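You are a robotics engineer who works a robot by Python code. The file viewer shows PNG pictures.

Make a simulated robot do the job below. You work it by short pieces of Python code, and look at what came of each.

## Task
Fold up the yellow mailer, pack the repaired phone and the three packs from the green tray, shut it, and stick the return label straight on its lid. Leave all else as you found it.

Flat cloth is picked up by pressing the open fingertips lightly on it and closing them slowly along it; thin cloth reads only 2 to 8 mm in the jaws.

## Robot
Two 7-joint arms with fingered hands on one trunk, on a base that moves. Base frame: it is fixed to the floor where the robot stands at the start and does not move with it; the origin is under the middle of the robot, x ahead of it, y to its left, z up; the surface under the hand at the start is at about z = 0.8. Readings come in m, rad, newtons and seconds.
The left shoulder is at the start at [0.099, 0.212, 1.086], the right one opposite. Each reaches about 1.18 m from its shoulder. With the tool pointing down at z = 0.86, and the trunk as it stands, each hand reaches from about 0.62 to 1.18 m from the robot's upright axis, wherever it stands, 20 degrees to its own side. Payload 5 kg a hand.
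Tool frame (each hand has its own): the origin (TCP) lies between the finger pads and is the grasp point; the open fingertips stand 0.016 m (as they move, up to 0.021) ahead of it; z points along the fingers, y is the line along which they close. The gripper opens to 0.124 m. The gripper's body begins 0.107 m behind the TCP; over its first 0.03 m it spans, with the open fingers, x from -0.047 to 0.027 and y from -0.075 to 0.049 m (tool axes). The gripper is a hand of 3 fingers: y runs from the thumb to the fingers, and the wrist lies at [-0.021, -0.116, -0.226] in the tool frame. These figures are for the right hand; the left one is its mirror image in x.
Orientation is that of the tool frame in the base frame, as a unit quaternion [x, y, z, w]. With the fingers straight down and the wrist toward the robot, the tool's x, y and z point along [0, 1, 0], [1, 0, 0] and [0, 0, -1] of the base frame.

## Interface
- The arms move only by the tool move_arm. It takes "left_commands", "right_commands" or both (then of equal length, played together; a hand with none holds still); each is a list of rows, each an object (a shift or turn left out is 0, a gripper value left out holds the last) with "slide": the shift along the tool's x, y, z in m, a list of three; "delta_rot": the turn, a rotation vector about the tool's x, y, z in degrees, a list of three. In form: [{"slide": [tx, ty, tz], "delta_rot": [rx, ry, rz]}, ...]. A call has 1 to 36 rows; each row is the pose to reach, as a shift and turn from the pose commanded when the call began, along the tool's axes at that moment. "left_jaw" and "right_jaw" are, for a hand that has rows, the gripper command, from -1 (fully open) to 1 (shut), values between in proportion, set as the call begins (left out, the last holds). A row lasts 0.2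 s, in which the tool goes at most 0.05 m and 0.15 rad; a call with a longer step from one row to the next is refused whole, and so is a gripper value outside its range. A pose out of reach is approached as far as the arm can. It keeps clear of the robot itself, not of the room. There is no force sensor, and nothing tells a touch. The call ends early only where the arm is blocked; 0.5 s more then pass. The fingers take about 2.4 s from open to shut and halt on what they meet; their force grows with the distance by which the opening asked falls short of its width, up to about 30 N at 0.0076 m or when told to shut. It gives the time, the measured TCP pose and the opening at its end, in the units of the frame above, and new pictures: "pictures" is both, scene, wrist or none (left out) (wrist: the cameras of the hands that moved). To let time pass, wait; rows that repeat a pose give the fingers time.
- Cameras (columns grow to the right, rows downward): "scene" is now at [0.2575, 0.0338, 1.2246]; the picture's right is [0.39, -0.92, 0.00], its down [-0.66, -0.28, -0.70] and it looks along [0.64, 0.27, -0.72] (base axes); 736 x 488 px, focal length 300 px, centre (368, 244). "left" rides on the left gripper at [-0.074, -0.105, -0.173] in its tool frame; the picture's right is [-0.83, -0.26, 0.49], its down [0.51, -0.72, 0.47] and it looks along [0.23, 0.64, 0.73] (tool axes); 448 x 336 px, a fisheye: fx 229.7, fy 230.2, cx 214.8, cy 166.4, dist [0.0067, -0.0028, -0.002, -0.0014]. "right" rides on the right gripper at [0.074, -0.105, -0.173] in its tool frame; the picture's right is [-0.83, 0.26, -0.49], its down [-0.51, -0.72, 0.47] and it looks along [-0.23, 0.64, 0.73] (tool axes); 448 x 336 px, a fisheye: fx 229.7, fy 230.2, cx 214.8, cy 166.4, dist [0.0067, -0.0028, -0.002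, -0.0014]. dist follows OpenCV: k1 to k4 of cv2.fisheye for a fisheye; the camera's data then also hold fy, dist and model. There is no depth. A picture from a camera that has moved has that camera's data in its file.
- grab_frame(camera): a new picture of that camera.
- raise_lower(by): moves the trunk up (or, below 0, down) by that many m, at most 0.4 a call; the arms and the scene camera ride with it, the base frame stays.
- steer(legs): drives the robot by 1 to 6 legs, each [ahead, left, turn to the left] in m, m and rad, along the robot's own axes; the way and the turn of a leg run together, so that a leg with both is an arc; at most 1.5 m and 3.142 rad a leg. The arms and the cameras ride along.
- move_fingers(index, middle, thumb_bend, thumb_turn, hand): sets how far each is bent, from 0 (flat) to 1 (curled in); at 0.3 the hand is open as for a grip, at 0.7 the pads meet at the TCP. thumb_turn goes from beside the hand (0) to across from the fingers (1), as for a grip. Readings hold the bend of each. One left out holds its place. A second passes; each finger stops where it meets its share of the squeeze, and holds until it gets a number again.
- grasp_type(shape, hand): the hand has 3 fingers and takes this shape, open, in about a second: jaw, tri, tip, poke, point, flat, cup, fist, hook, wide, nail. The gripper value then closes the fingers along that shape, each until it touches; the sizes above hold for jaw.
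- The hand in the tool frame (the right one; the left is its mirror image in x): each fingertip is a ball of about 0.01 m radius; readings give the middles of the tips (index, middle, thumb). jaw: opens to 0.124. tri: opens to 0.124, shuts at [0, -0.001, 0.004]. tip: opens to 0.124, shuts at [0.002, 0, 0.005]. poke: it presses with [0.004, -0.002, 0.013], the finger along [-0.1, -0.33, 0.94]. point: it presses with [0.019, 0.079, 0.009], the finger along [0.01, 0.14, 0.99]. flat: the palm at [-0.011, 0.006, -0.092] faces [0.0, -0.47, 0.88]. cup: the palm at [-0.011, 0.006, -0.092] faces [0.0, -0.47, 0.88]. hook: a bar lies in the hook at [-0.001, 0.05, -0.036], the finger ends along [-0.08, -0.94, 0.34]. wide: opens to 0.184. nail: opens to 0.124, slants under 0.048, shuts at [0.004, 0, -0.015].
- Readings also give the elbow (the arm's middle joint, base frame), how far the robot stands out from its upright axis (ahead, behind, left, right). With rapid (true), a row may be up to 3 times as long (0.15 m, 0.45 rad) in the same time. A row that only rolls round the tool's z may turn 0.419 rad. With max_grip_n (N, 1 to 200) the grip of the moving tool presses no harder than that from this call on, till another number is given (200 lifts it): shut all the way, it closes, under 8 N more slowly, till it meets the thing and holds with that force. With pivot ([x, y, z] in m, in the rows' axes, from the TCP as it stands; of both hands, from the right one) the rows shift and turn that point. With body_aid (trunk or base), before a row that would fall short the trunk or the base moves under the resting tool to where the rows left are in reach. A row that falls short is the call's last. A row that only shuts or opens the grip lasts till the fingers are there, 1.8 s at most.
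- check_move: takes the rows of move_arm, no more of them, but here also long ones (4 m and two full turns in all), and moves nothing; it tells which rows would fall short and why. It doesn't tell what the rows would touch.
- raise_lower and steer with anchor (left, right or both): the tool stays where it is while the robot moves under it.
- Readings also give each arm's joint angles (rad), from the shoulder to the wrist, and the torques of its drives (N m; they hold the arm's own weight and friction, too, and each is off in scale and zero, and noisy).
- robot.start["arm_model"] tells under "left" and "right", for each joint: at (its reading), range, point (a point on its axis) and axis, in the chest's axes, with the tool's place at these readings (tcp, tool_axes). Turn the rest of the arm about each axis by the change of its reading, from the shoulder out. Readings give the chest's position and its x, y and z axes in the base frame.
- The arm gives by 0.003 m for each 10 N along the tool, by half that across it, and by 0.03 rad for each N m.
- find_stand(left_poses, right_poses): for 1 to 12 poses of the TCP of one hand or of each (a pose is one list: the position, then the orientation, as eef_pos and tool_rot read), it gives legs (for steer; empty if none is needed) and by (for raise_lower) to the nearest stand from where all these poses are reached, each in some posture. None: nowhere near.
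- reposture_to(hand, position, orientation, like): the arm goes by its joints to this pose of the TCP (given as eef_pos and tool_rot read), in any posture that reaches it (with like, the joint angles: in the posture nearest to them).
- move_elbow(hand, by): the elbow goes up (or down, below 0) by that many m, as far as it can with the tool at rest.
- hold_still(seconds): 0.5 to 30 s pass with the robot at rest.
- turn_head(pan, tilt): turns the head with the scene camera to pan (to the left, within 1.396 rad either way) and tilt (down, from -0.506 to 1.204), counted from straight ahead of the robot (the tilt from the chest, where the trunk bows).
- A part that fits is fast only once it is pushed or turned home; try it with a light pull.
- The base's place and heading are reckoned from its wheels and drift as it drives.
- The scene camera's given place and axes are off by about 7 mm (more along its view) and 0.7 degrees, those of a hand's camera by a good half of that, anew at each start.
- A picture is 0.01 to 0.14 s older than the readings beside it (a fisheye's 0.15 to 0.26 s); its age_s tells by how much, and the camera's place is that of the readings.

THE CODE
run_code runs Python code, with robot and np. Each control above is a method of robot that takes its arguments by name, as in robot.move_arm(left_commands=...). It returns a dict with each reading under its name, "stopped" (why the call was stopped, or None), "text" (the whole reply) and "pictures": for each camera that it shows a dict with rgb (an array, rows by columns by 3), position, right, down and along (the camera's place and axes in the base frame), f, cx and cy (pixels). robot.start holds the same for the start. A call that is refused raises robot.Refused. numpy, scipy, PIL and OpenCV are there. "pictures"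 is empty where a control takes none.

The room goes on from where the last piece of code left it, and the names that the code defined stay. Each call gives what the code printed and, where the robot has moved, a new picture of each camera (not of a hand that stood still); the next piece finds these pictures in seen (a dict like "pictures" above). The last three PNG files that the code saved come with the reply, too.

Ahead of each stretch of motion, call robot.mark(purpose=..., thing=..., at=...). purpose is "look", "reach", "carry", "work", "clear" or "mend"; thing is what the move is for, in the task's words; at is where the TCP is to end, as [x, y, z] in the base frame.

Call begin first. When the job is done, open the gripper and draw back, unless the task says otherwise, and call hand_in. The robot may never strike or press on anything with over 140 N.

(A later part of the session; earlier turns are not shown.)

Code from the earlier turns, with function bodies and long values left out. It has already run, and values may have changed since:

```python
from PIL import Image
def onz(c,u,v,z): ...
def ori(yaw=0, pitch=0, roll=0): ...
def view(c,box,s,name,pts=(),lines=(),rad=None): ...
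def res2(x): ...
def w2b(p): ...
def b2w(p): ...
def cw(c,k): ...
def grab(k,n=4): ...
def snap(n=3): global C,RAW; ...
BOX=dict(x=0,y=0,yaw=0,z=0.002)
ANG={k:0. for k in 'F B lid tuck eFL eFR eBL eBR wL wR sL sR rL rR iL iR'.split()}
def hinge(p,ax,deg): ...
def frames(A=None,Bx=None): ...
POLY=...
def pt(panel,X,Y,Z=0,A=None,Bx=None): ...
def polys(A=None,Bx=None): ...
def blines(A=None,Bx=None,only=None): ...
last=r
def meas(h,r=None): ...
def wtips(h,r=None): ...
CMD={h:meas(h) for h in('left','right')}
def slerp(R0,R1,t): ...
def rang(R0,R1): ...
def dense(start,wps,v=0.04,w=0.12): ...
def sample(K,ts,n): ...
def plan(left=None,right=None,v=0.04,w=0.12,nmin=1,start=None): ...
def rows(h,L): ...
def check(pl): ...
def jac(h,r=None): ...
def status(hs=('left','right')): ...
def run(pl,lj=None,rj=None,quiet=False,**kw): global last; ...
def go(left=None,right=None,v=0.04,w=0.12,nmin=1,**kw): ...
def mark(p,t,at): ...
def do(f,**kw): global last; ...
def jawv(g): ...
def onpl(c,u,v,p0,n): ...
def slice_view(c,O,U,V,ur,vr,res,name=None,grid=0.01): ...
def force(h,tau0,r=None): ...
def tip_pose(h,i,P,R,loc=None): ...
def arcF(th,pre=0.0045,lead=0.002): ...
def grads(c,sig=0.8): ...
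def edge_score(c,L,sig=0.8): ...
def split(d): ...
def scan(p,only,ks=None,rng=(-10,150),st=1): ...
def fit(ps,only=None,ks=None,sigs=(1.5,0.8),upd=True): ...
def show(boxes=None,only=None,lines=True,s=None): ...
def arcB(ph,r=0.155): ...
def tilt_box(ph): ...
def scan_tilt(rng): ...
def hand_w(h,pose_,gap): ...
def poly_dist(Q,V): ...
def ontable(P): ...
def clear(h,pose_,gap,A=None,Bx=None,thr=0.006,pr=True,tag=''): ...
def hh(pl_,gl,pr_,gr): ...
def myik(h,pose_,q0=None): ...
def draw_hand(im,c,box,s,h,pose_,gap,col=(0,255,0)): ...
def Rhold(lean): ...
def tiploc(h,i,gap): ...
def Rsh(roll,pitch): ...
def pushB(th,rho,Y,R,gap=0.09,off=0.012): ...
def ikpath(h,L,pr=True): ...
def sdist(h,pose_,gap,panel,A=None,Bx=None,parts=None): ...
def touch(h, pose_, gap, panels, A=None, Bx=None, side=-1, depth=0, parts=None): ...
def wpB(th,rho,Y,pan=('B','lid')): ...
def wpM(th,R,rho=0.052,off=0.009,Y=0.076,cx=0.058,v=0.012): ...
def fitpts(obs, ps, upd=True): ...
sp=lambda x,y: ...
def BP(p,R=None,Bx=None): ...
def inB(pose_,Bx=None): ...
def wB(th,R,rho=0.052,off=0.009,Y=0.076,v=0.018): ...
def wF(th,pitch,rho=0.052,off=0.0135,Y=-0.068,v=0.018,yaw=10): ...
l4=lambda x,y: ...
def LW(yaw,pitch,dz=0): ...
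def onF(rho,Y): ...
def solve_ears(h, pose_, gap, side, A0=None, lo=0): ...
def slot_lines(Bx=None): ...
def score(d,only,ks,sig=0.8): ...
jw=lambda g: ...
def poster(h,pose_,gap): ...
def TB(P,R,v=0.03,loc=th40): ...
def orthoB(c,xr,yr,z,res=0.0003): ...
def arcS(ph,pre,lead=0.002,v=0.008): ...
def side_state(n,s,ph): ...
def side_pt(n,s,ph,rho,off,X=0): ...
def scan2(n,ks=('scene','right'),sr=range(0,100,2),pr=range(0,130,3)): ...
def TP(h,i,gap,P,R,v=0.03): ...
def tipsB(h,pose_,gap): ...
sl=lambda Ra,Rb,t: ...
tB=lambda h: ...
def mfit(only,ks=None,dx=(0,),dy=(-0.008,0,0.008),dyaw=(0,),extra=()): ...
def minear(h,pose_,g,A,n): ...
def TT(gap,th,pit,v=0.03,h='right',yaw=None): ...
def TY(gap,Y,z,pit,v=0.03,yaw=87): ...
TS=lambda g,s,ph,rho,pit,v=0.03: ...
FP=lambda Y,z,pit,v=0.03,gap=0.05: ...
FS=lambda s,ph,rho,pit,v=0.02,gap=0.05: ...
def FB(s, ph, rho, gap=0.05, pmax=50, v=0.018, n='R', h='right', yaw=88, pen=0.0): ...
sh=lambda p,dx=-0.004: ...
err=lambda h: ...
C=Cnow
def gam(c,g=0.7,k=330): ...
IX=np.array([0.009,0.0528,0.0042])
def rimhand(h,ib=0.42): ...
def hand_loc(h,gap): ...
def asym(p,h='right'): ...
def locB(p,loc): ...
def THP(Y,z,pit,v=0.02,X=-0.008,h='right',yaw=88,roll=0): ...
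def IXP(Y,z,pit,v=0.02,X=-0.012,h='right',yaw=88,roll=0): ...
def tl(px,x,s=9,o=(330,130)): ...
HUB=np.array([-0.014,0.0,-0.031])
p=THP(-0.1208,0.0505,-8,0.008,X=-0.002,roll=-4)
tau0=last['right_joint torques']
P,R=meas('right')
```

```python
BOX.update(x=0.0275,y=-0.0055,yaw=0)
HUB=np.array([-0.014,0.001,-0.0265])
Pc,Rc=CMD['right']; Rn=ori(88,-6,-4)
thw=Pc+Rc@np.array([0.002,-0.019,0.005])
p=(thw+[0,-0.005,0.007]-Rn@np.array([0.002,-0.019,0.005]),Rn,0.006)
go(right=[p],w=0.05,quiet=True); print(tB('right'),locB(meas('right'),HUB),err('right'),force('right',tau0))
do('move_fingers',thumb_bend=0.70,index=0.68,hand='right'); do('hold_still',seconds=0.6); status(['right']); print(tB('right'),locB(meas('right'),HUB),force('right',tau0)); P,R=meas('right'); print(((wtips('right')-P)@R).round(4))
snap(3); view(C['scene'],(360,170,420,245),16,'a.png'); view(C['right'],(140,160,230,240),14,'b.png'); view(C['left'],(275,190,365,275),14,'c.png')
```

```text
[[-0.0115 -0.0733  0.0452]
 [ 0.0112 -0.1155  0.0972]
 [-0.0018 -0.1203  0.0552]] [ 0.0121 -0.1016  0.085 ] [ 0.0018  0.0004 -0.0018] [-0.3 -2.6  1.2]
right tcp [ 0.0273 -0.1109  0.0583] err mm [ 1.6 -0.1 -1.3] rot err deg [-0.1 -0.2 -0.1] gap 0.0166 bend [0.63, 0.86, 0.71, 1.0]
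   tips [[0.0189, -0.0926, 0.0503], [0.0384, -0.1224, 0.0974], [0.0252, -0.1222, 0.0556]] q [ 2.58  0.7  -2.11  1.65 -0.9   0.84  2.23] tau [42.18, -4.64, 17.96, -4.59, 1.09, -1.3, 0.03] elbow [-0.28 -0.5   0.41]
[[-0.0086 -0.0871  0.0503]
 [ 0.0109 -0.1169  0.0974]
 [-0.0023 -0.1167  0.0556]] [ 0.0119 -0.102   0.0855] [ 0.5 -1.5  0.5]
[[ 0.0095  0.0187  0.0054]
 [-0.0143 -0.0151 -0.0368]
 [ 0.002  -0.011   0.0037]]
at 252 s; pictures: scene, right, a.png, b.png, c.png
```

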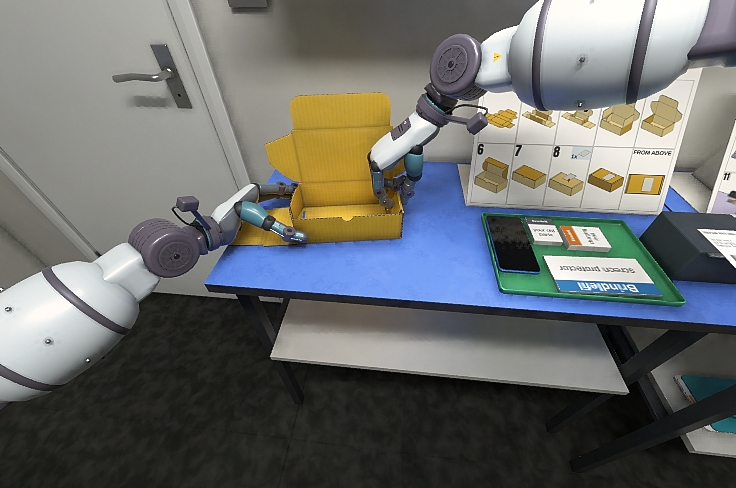

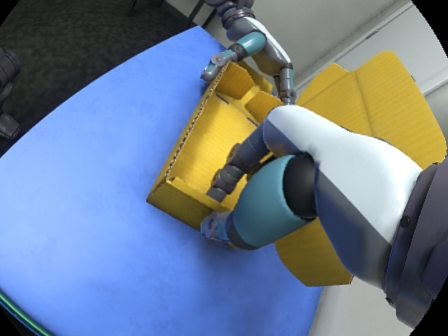

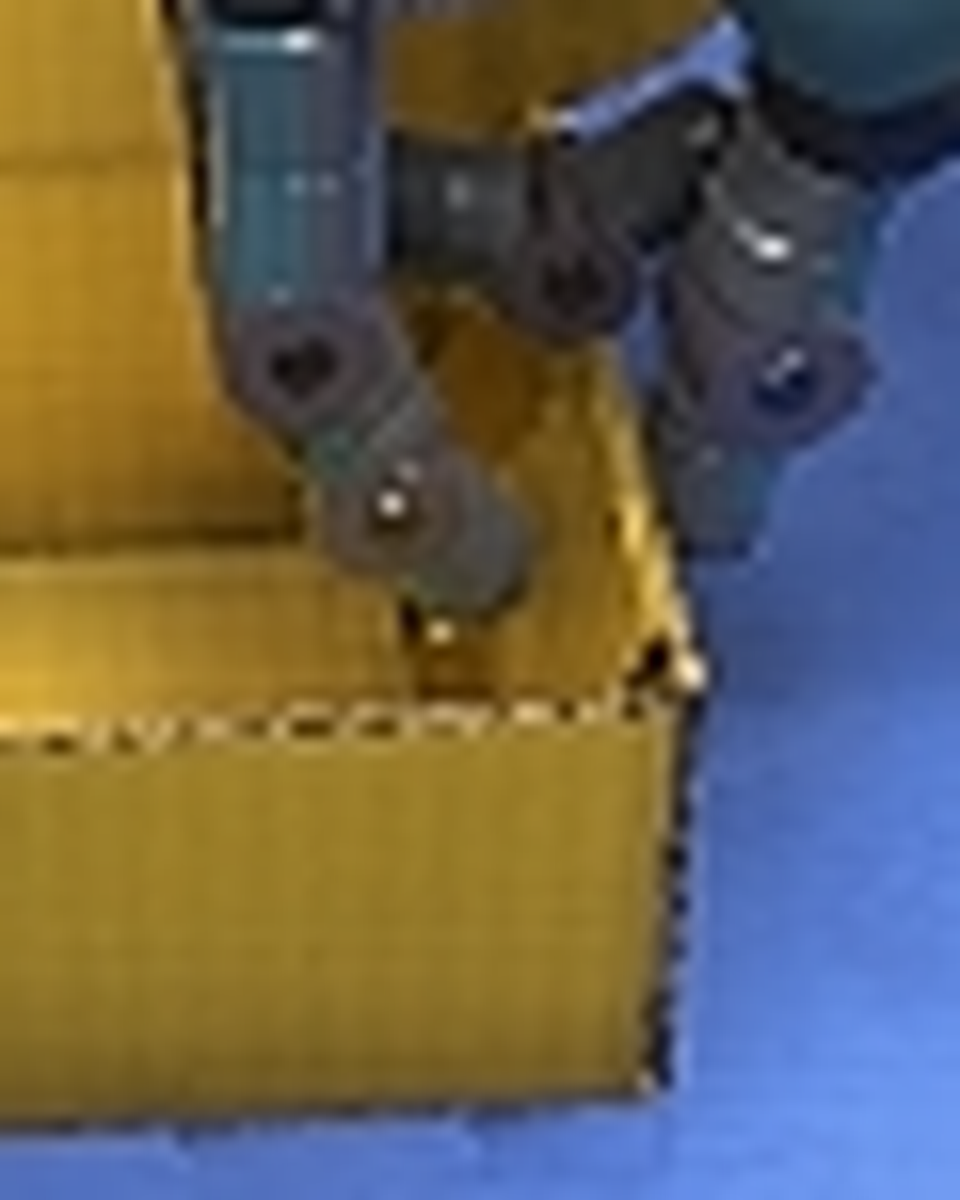

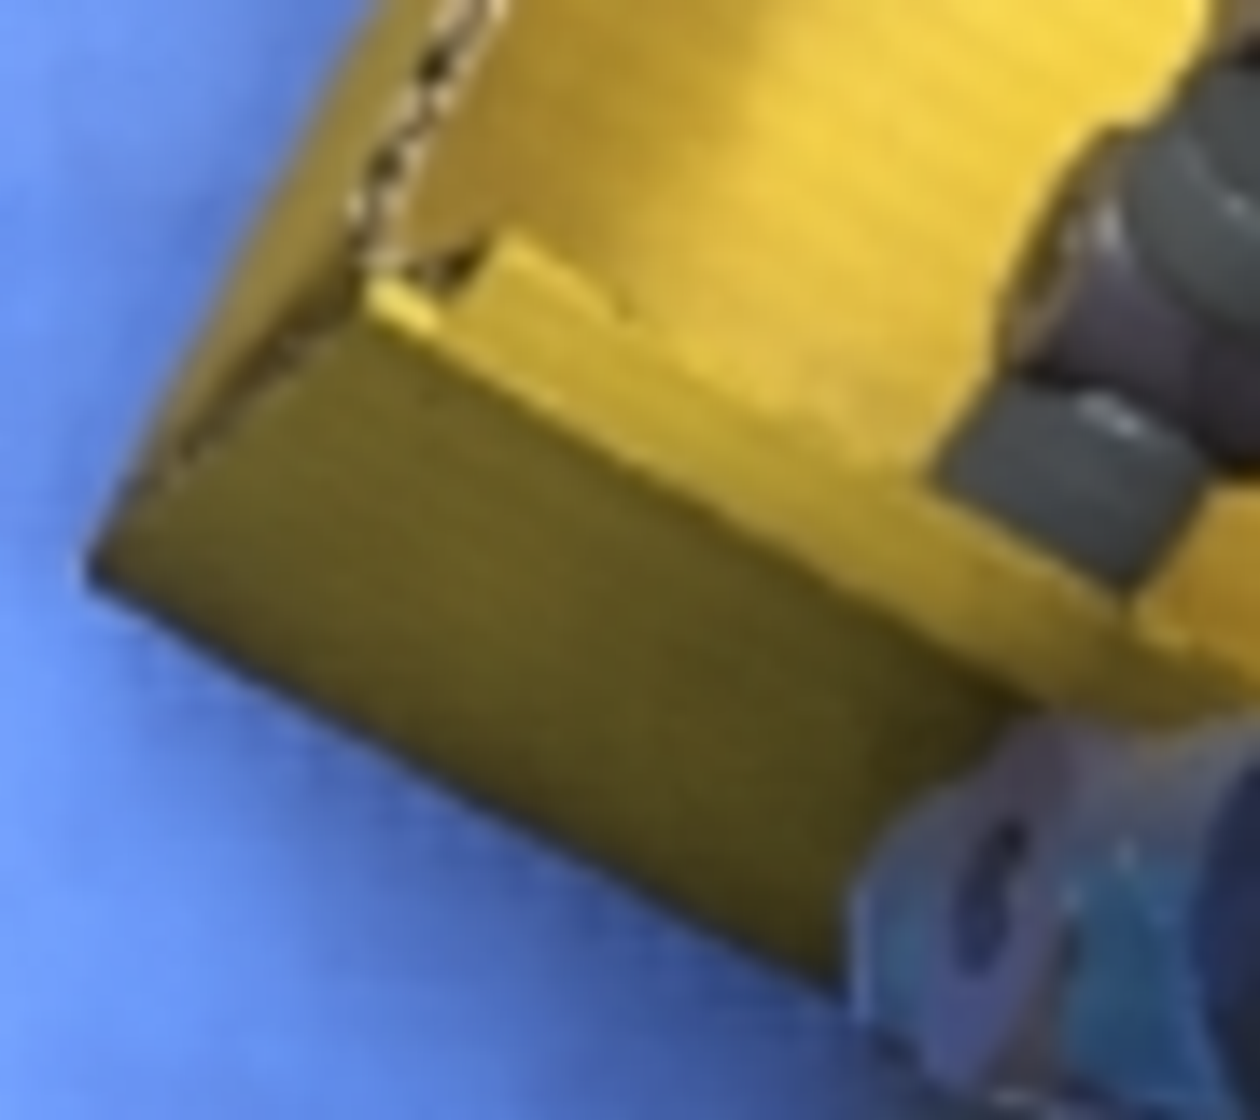

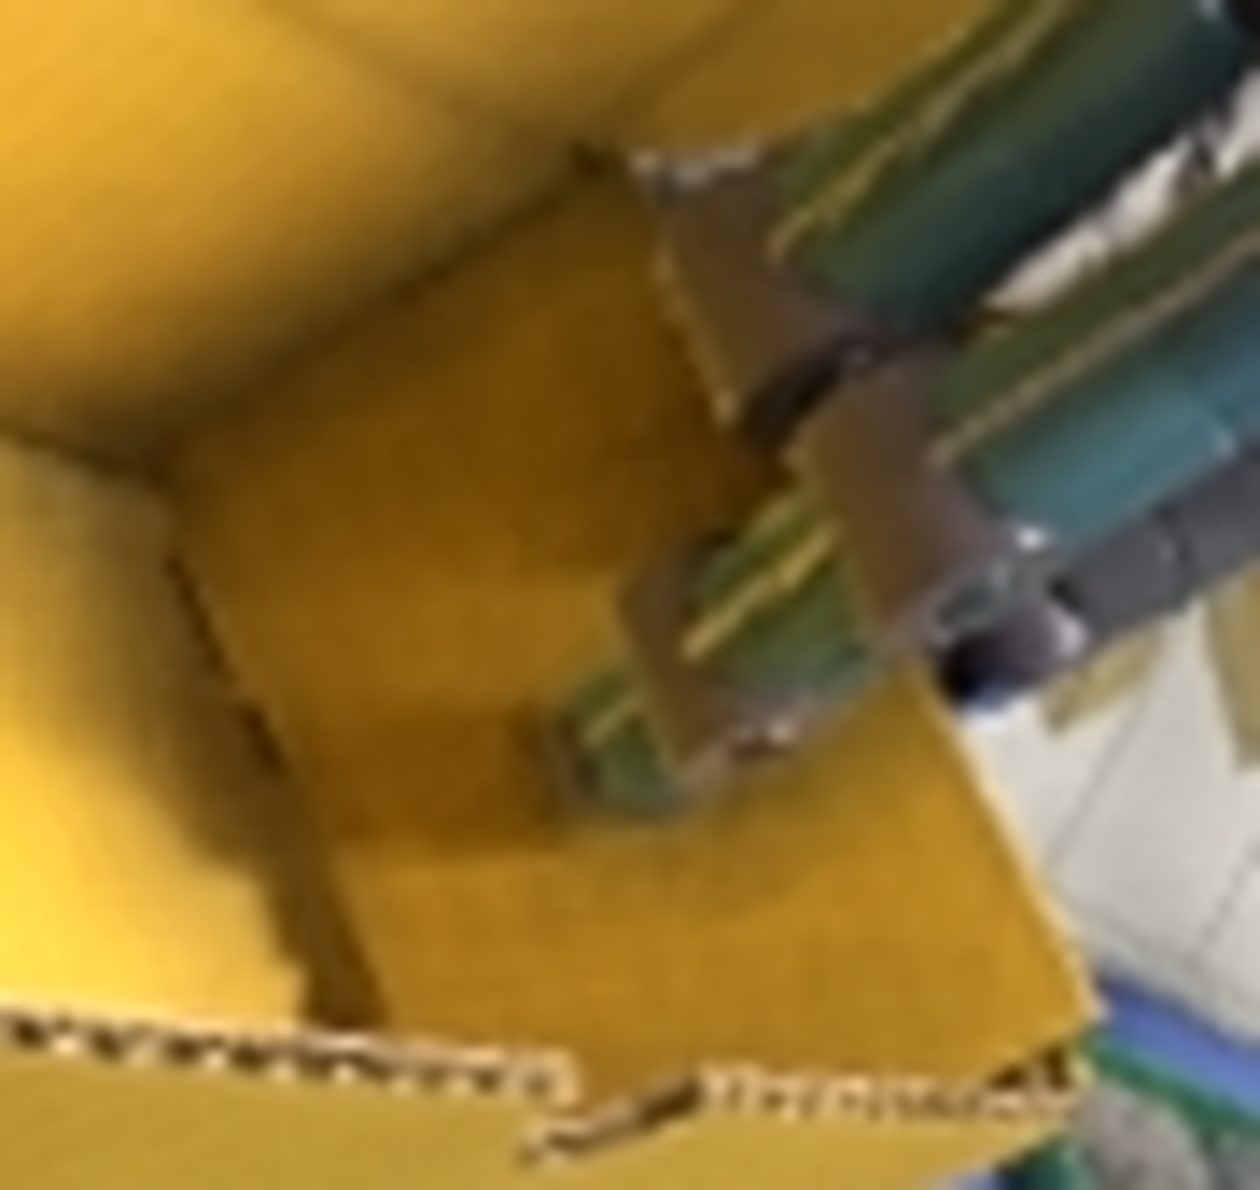

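```python
def rep(h='right'):
    P,R=meas(h); print('tipsB',tB(h).tolist(),'hub',locB((P,R),HUB*[(-1 if h=='left' else 1),1,1]),'err',(err(h)*1000).round(1),'F',force(h,tau0),'bend',last[h+'_bend'],'\n  loc',((wtips(h)-P)@R).round(4).tolist())
def zoomR():
    snap(3); view(C['scene'],(360,170,420,245),16,'a.png'); view(C['right'],(140,160,230,240),14,'b.png'); view(C['left'],(275,190,365,275),14,'c.png')
Pc,Rc=CMD['right']
go(right=[(Pc+[0,-0.001,-0.012],Rc,0.004)],quiet=True); do('hold_still',seconds=0.5); rep(); zoomR()
```

```text
tipsB [[-0.0072, -0.0864, 0.0505], [0.0097, -0.1173, 0.0971], [-0.001, -0.1179, 0.0543]] hub [ 0.0126 -0.1011  0.0849] err [ 2.6  1.8 10. ] F [ -2.7  -3.5 -17.3] bend [0.64, 0.86, 0.69, 1.0] 
  loc [[0.009, 0.0185, 0.0045], [-0.0126, -0.0165, -0.0371], [0.0016, -0.013, 0.0046]]
at 254 s; pictures: scene, a.png, b.png, c.png
```

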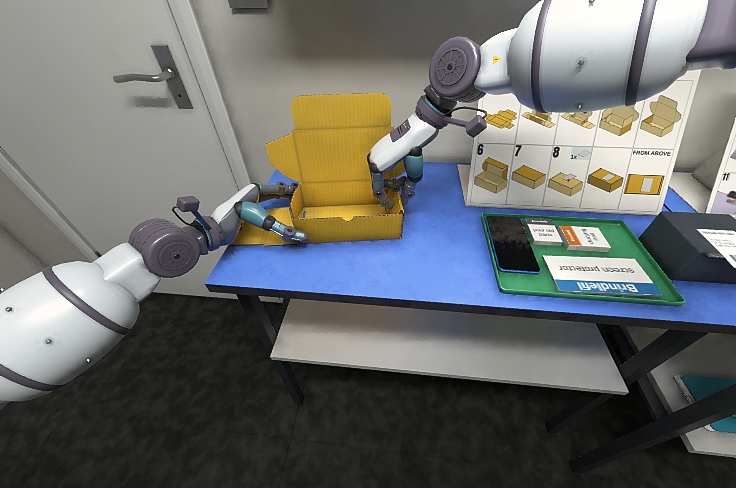

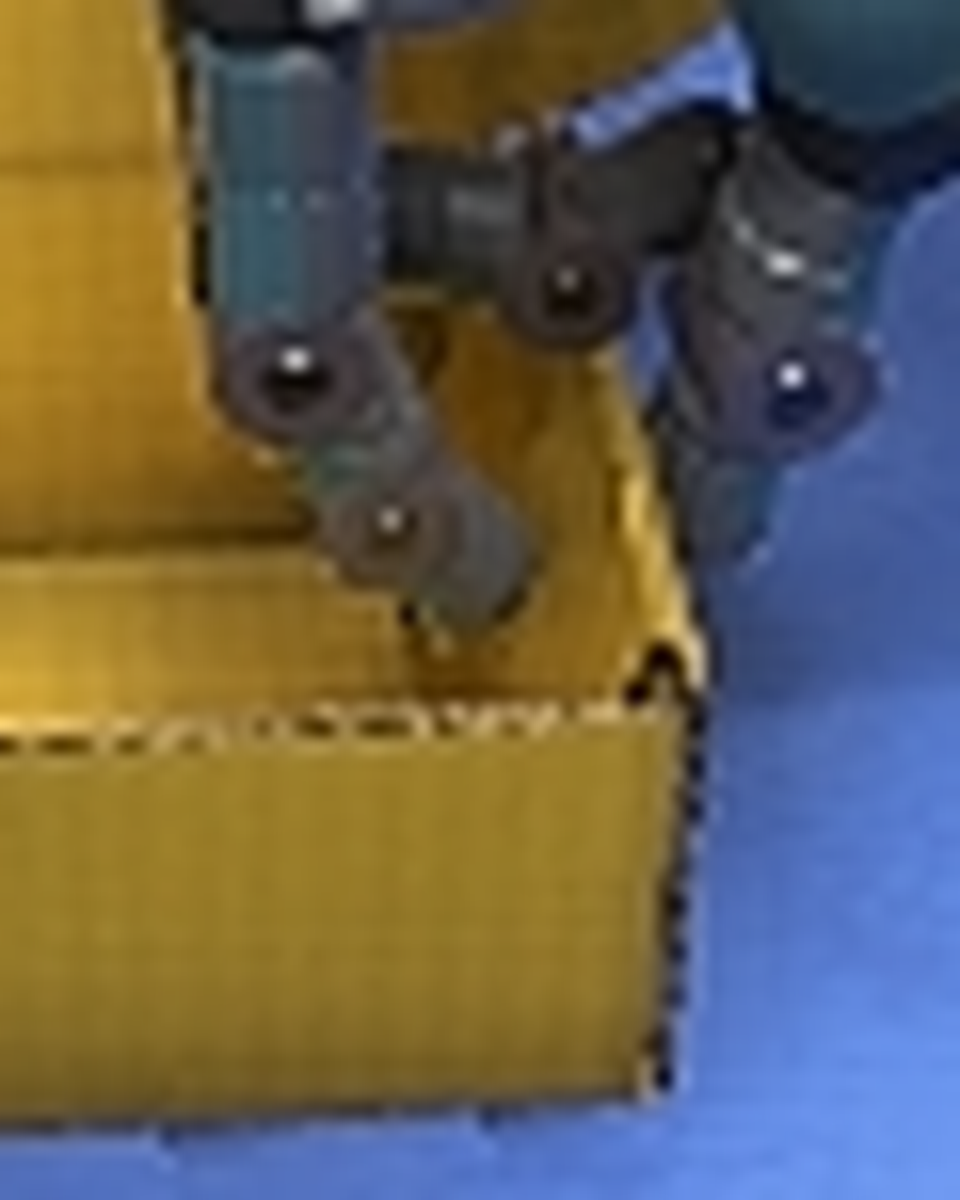

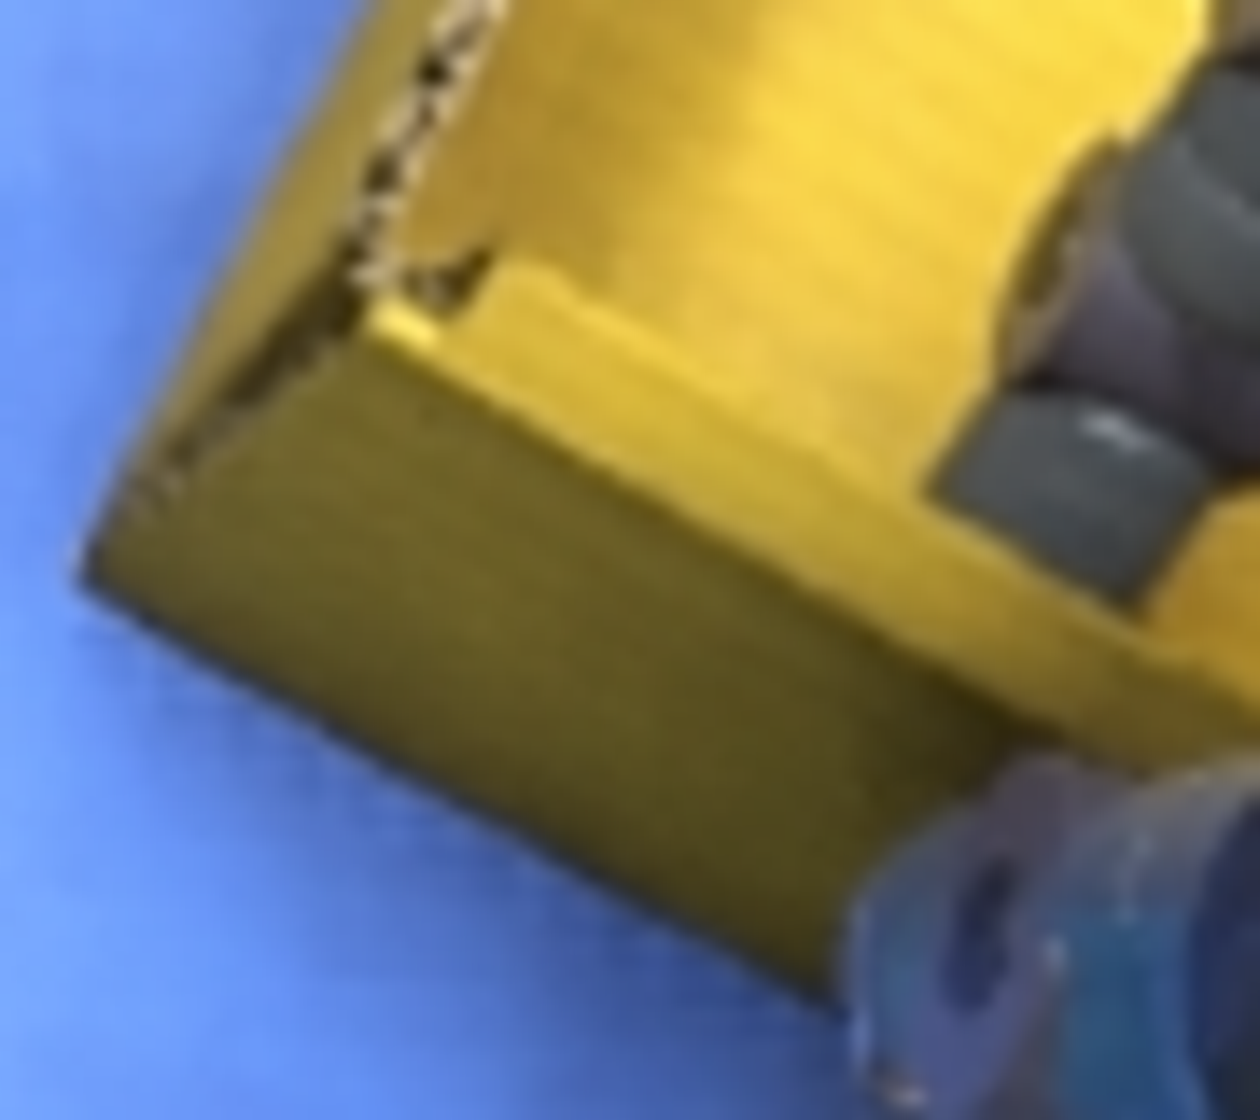

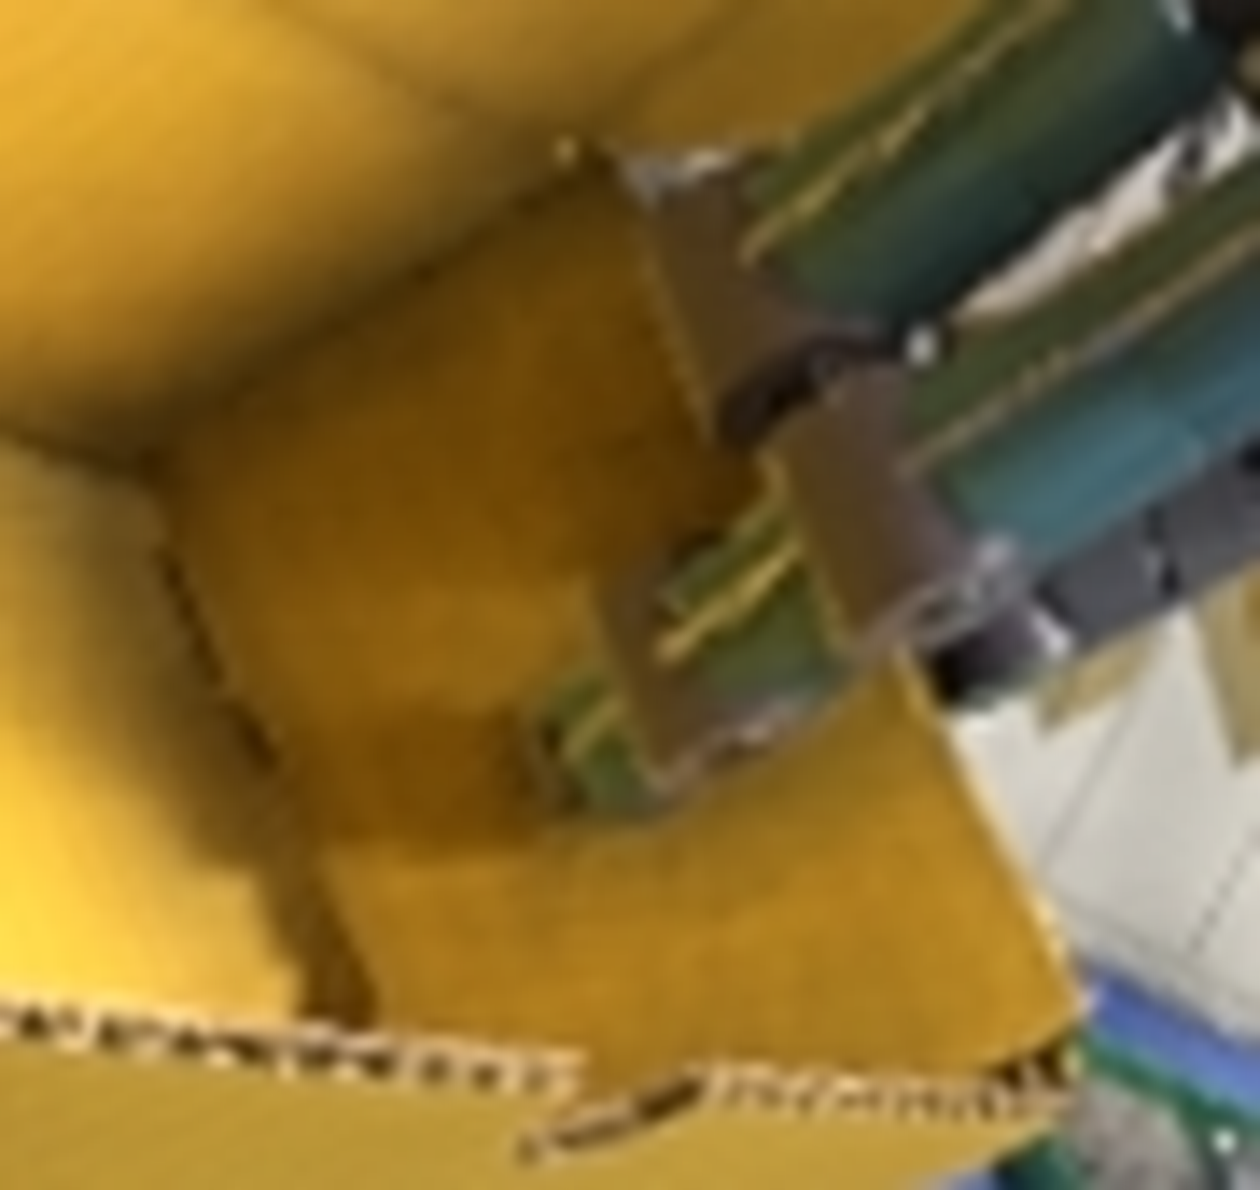

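```python
snap(6)
def sc(px,z,s=16,o=(360,170),k='scene'):
    uv=np.array(px)/s+o; return onz(C[k],uv[0],uv[1],z).round(4)
print('outer bottom corner',sc((672,1090),0),'F bottom right',sc((645,1098),0),'inner bottom',sc((412,680),0.004),sc((405,615),0.004),'B base line',sc((200,555),0.003))
print('outer top',sc((705,690),0.0695),'rim apex',sc((660,625),0.074),sc((590,350),0.074))
BOX.update(x=0.0275,y=-0.0045,yaw=0); ANG.update(sR=91,rR=58,iR=120,F=90)
print(fit(['x','yaw','F','B'],['base','F','B','lid'],sigs=(0.8,)))
def gm(im,g=0.6): return (255*(np.asarray(im)/255.)**g).astype(np.uint8)
L=blines(only=['base','F','iR'])+slot_lines()
a=view(C['left'],(275,205,325,275),16,None); b=view(C['left'],(275,205,325,275),16,None,lines=L); Image.fromarray(gm(np.hstack([a,b]))).save('a.png')
a=view(C['scene'],(370,185,410,242),20,None); b=view(C['scene'],(370,185,410,242),20,None,lines=L+blines(only=['sR','rR'])); Image.fromarray(gm(np.hstack([a,b]))).save('b.png')
view(C['scene'],(270,160,430,260),10,'c.png',lines=blines(only=['base','F','B','sR'])+slot_lines())
```

```text
outer bottom corner [-0.0314 -0.1154  0.    ] F bottom right [-0.0326 -0.1117  0.    ] inner bottom [ 0.0521 -0.0911  0.004 ] [ 0.0671 -0.0919  0.004 ] B base line [ 0.0856 -0.0636  0.003 ]
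outer top [-0.0341 -0.1145  0.0695] rim apex [-0.0267 -0.1099  0.074 ] [ 0.0311 -0.1099  0.074 ]
{'x': 0.0291, 'yaw': -0.6872, 'F': 89.3349, 'B': 90.5275}
at 254 s; pictures: a.png, b.png, c.png
```

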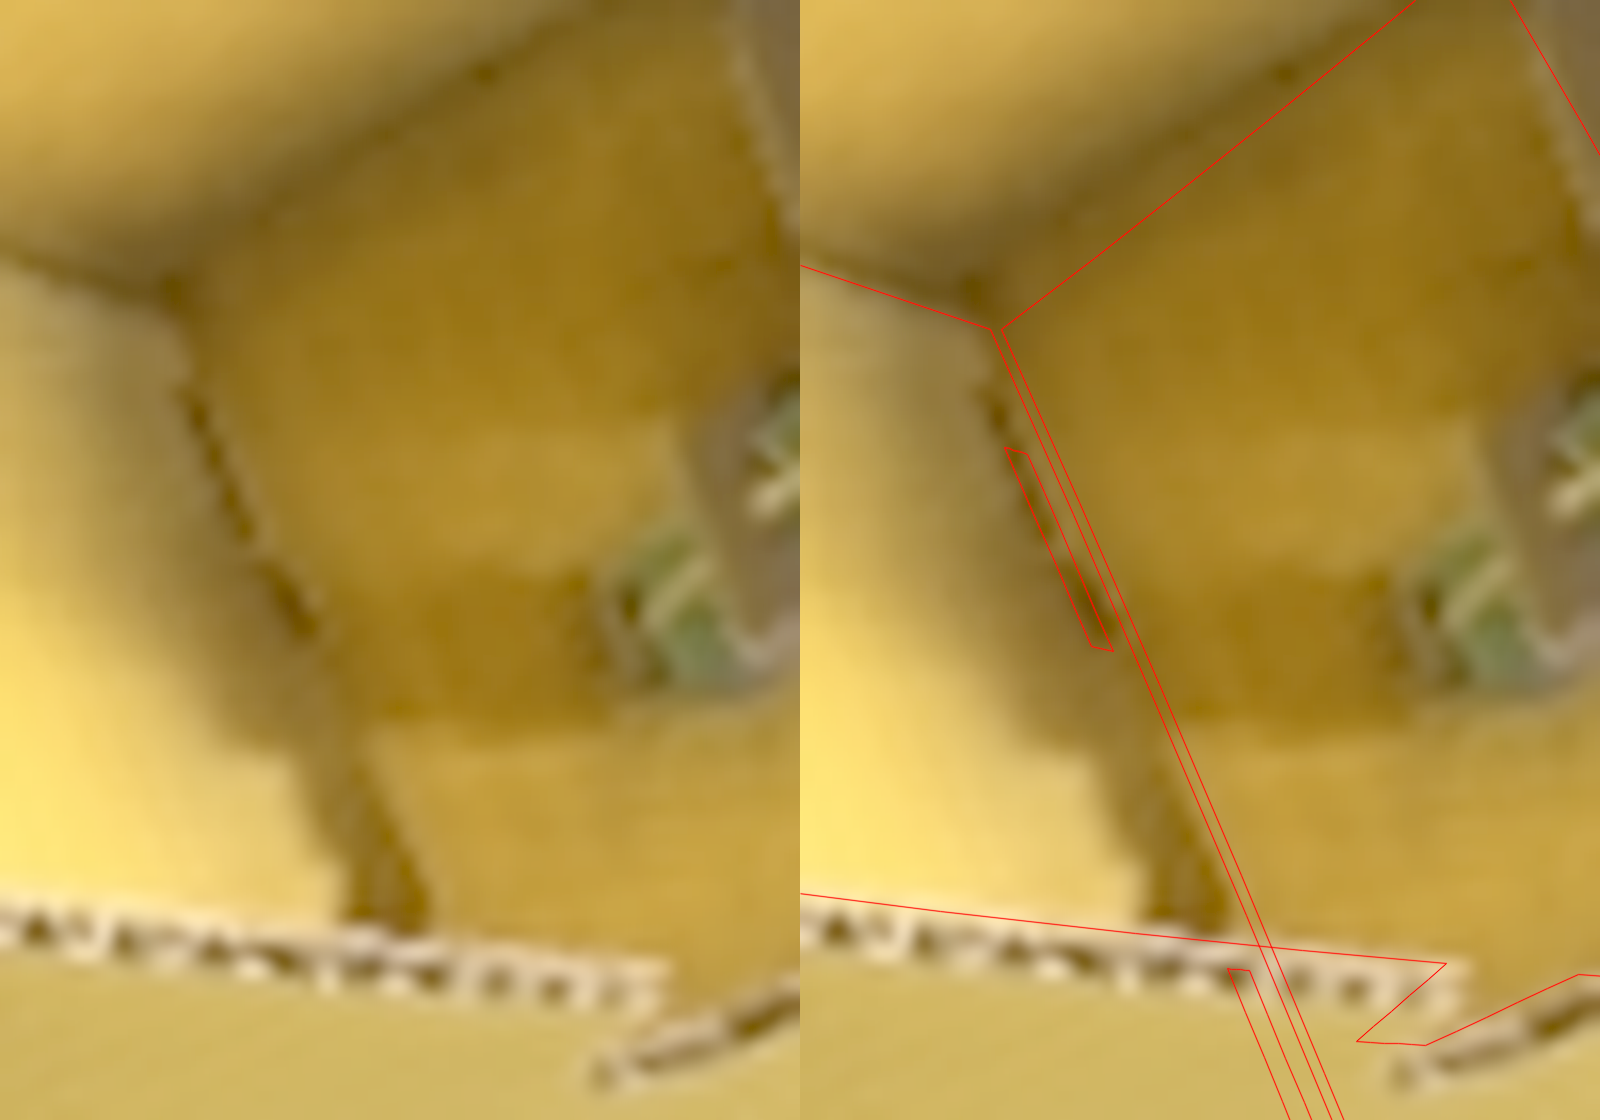

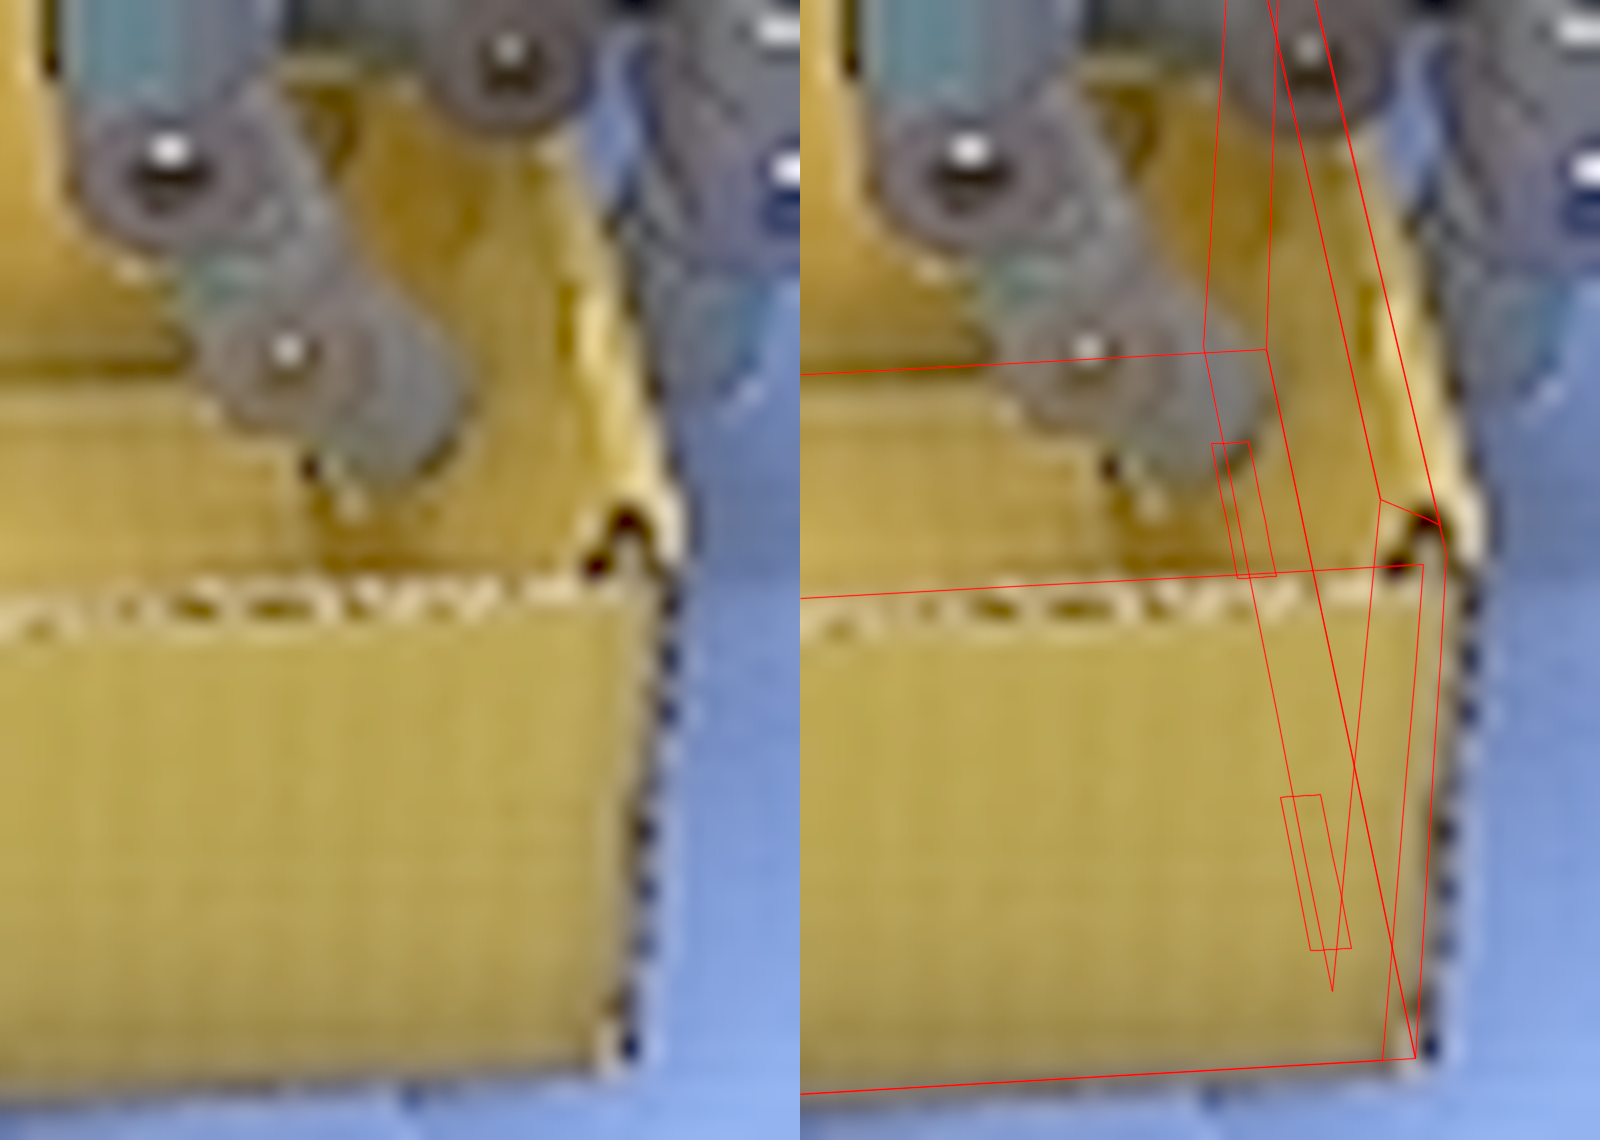

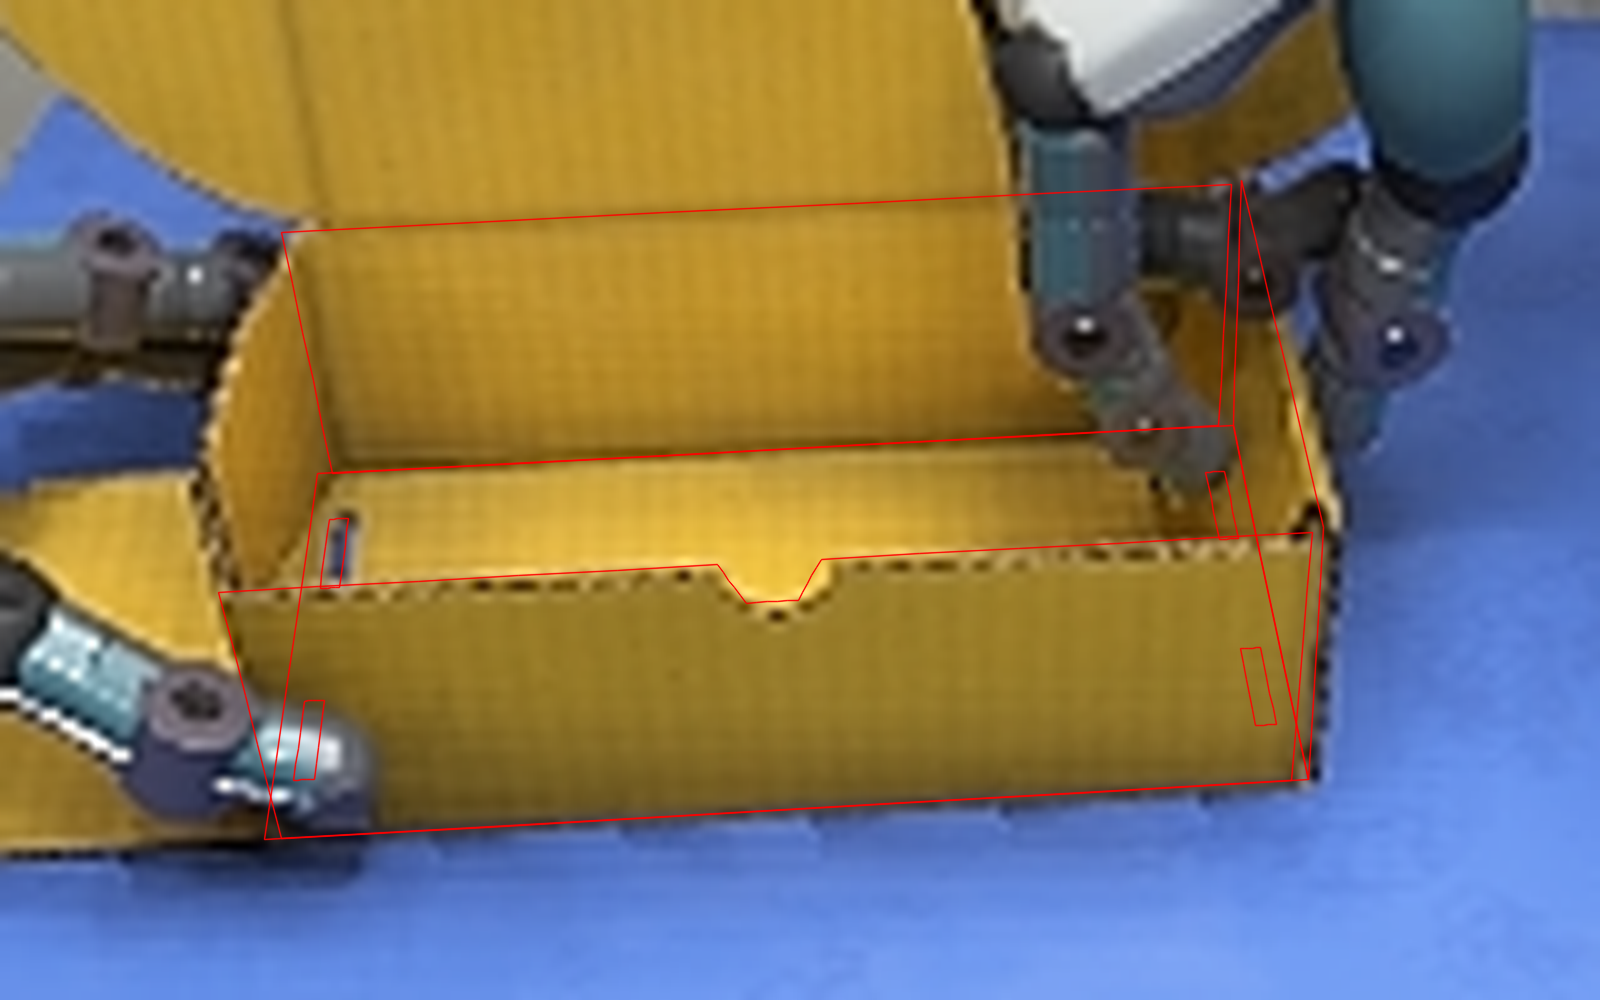

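```python
o=(275,205)
for nm,px in [('shadow edge',(300,770)),('shadow edge',(338,900)),('wall bottom',(372,770)),('wall bottom',(428,900)),('slot far',(188,395)),('slot mid',(245,535)),('slot near',(310,630)),('corner',(172,300))]:
    print(nm,sc(px,0.003,16,o,'left'),sc(px,0.007,16,o,'left'))
print(C['left']['position'],C['scene']['position'],C['right']['position'])
print('left slot',sc((343,545),0.003,10,(270,160)),sc((345,517),0.003,10,(270,160)))
print([np.round(x,4).tolist() for x in slot_lines()[:2]])
im=np.asarray(C['scene']['rgb']).astype(float); print(im[205:216,381:400,0].round().astype(int))
```

```text
shadow edge [ 0.0311 -0.0954  0.003 ] [ 0.028  -0.0873  0.007 ]
shadow edge [ 0.016 -0.092  0.003] [ 0.0133 -0.084   0.007 ]
wall bottom [ 0.0325 -0.1105  0.003 ] [ 0.0293 -0.102   0.007 ]
wall bottom [ 0.0171 -0.1105  0.003 ] [ 0.0143 -0.102   0.007 ]
slot far [ 0.079  -0.1065  0.003 ] [ 0.0746 -0.0981  0.007 ]
slot mid [ 0.0608 -0.1053  0.003 ] [ 0.0569 -0.0969  0.007 ]
slot near [ 0.0496 -0.1104  0.003 ] [ 0.046  -0.1019  0.007 ]
corner [ 0.093  -0.1127  0.003 ] [ 0.0883 -0.1041  0.007 ]
[-0.0924  0.2219  0.1596] [-0.483  -0.0141  0.4374] [-0.0659 -0.1947  0.2384]
left slot [0.0644 0.0953 0.003 ] [0.0747 0.0955 0.003 ]
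[[[0.0493, 0.0951, 0.003], [0.0743, 0.0948, 0.003]], [[0.0743, 0.0948, 0.003], [0.0743, 0.0992, 0.003]]]
[[ 81  85  83  80  79  73  62  75  77  74  75  71  70 103 121 128 126 133 134]
 [101  80  84  80  81  71  69  66  70  74  75  63 100 110 118 127 131 144 132]
 [138 139 136 122  71  80  72  72  72  76  58  54 114 115 121 126 130 141 130]
 [135 132 124 130  32 103  70  70  72  70  51  98 123 117 128 131 137 141 139]
 [141 137 135 137  89  78 110  79  78  81 108 114 127 127 133 134 142 143 149]
 [132 129 121 126  89  82 127 100  89 102  98 127 132 134 136 137 142 142 161]
 [134 134 118 123 106  86  92  92  91 104 112 130 131 135 133 141 142 145 176]
 [138 136 120 120 105  90  94  93  90  99 113 128 128 135 130 138 138 152 102]
 [119 118 112 101 112  83  84  87  86  95  99 113 118 126 122 133 130 152  38]
 [151 151 148 140 162 154 120 185 135 177 159 176 161 192 119 170 196 195 132]
 [157 118  77  91 118 190  99 127 167 186 136 135 189 163 155 152 152 156 154]]
at 254 s; pictures: none, as the robot has not moved
```

```python
def zoomR():
    snap(4); a=view(C['scene'],(370,170,420,245),14,None); b=view(C['left'],(275,200,335,275),14,None); Image.fromarray(gm(np.hstack([a,b]),0.7)).save('a.png'); view(C['right'],(140,160,230,240),12,'b.png')
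do('move_fingers',middle=0.79,hand='right'); rep(); zoomR()
```

```text
tipsB [[-0.0087, -0.0891, 0.0494], [0.0091, -0.1173, 0.0962], [-0.0006, -0.1187, 0.0549]] hub [ 0.0115 -0.1038  0.0853] err [ 2.   0.1 10.3] F [ -1.    0.6 -17.5] bend [0.64, 0.85, 0.71, 1.0] 
  loc [[0.0095, 0.0187, 0.0059], [-0.0128, -0.0136, -0.0362], [0.0005, -0.0111, 0.0041]]
at 254 s; pictures: scene, a.png, b.png
```

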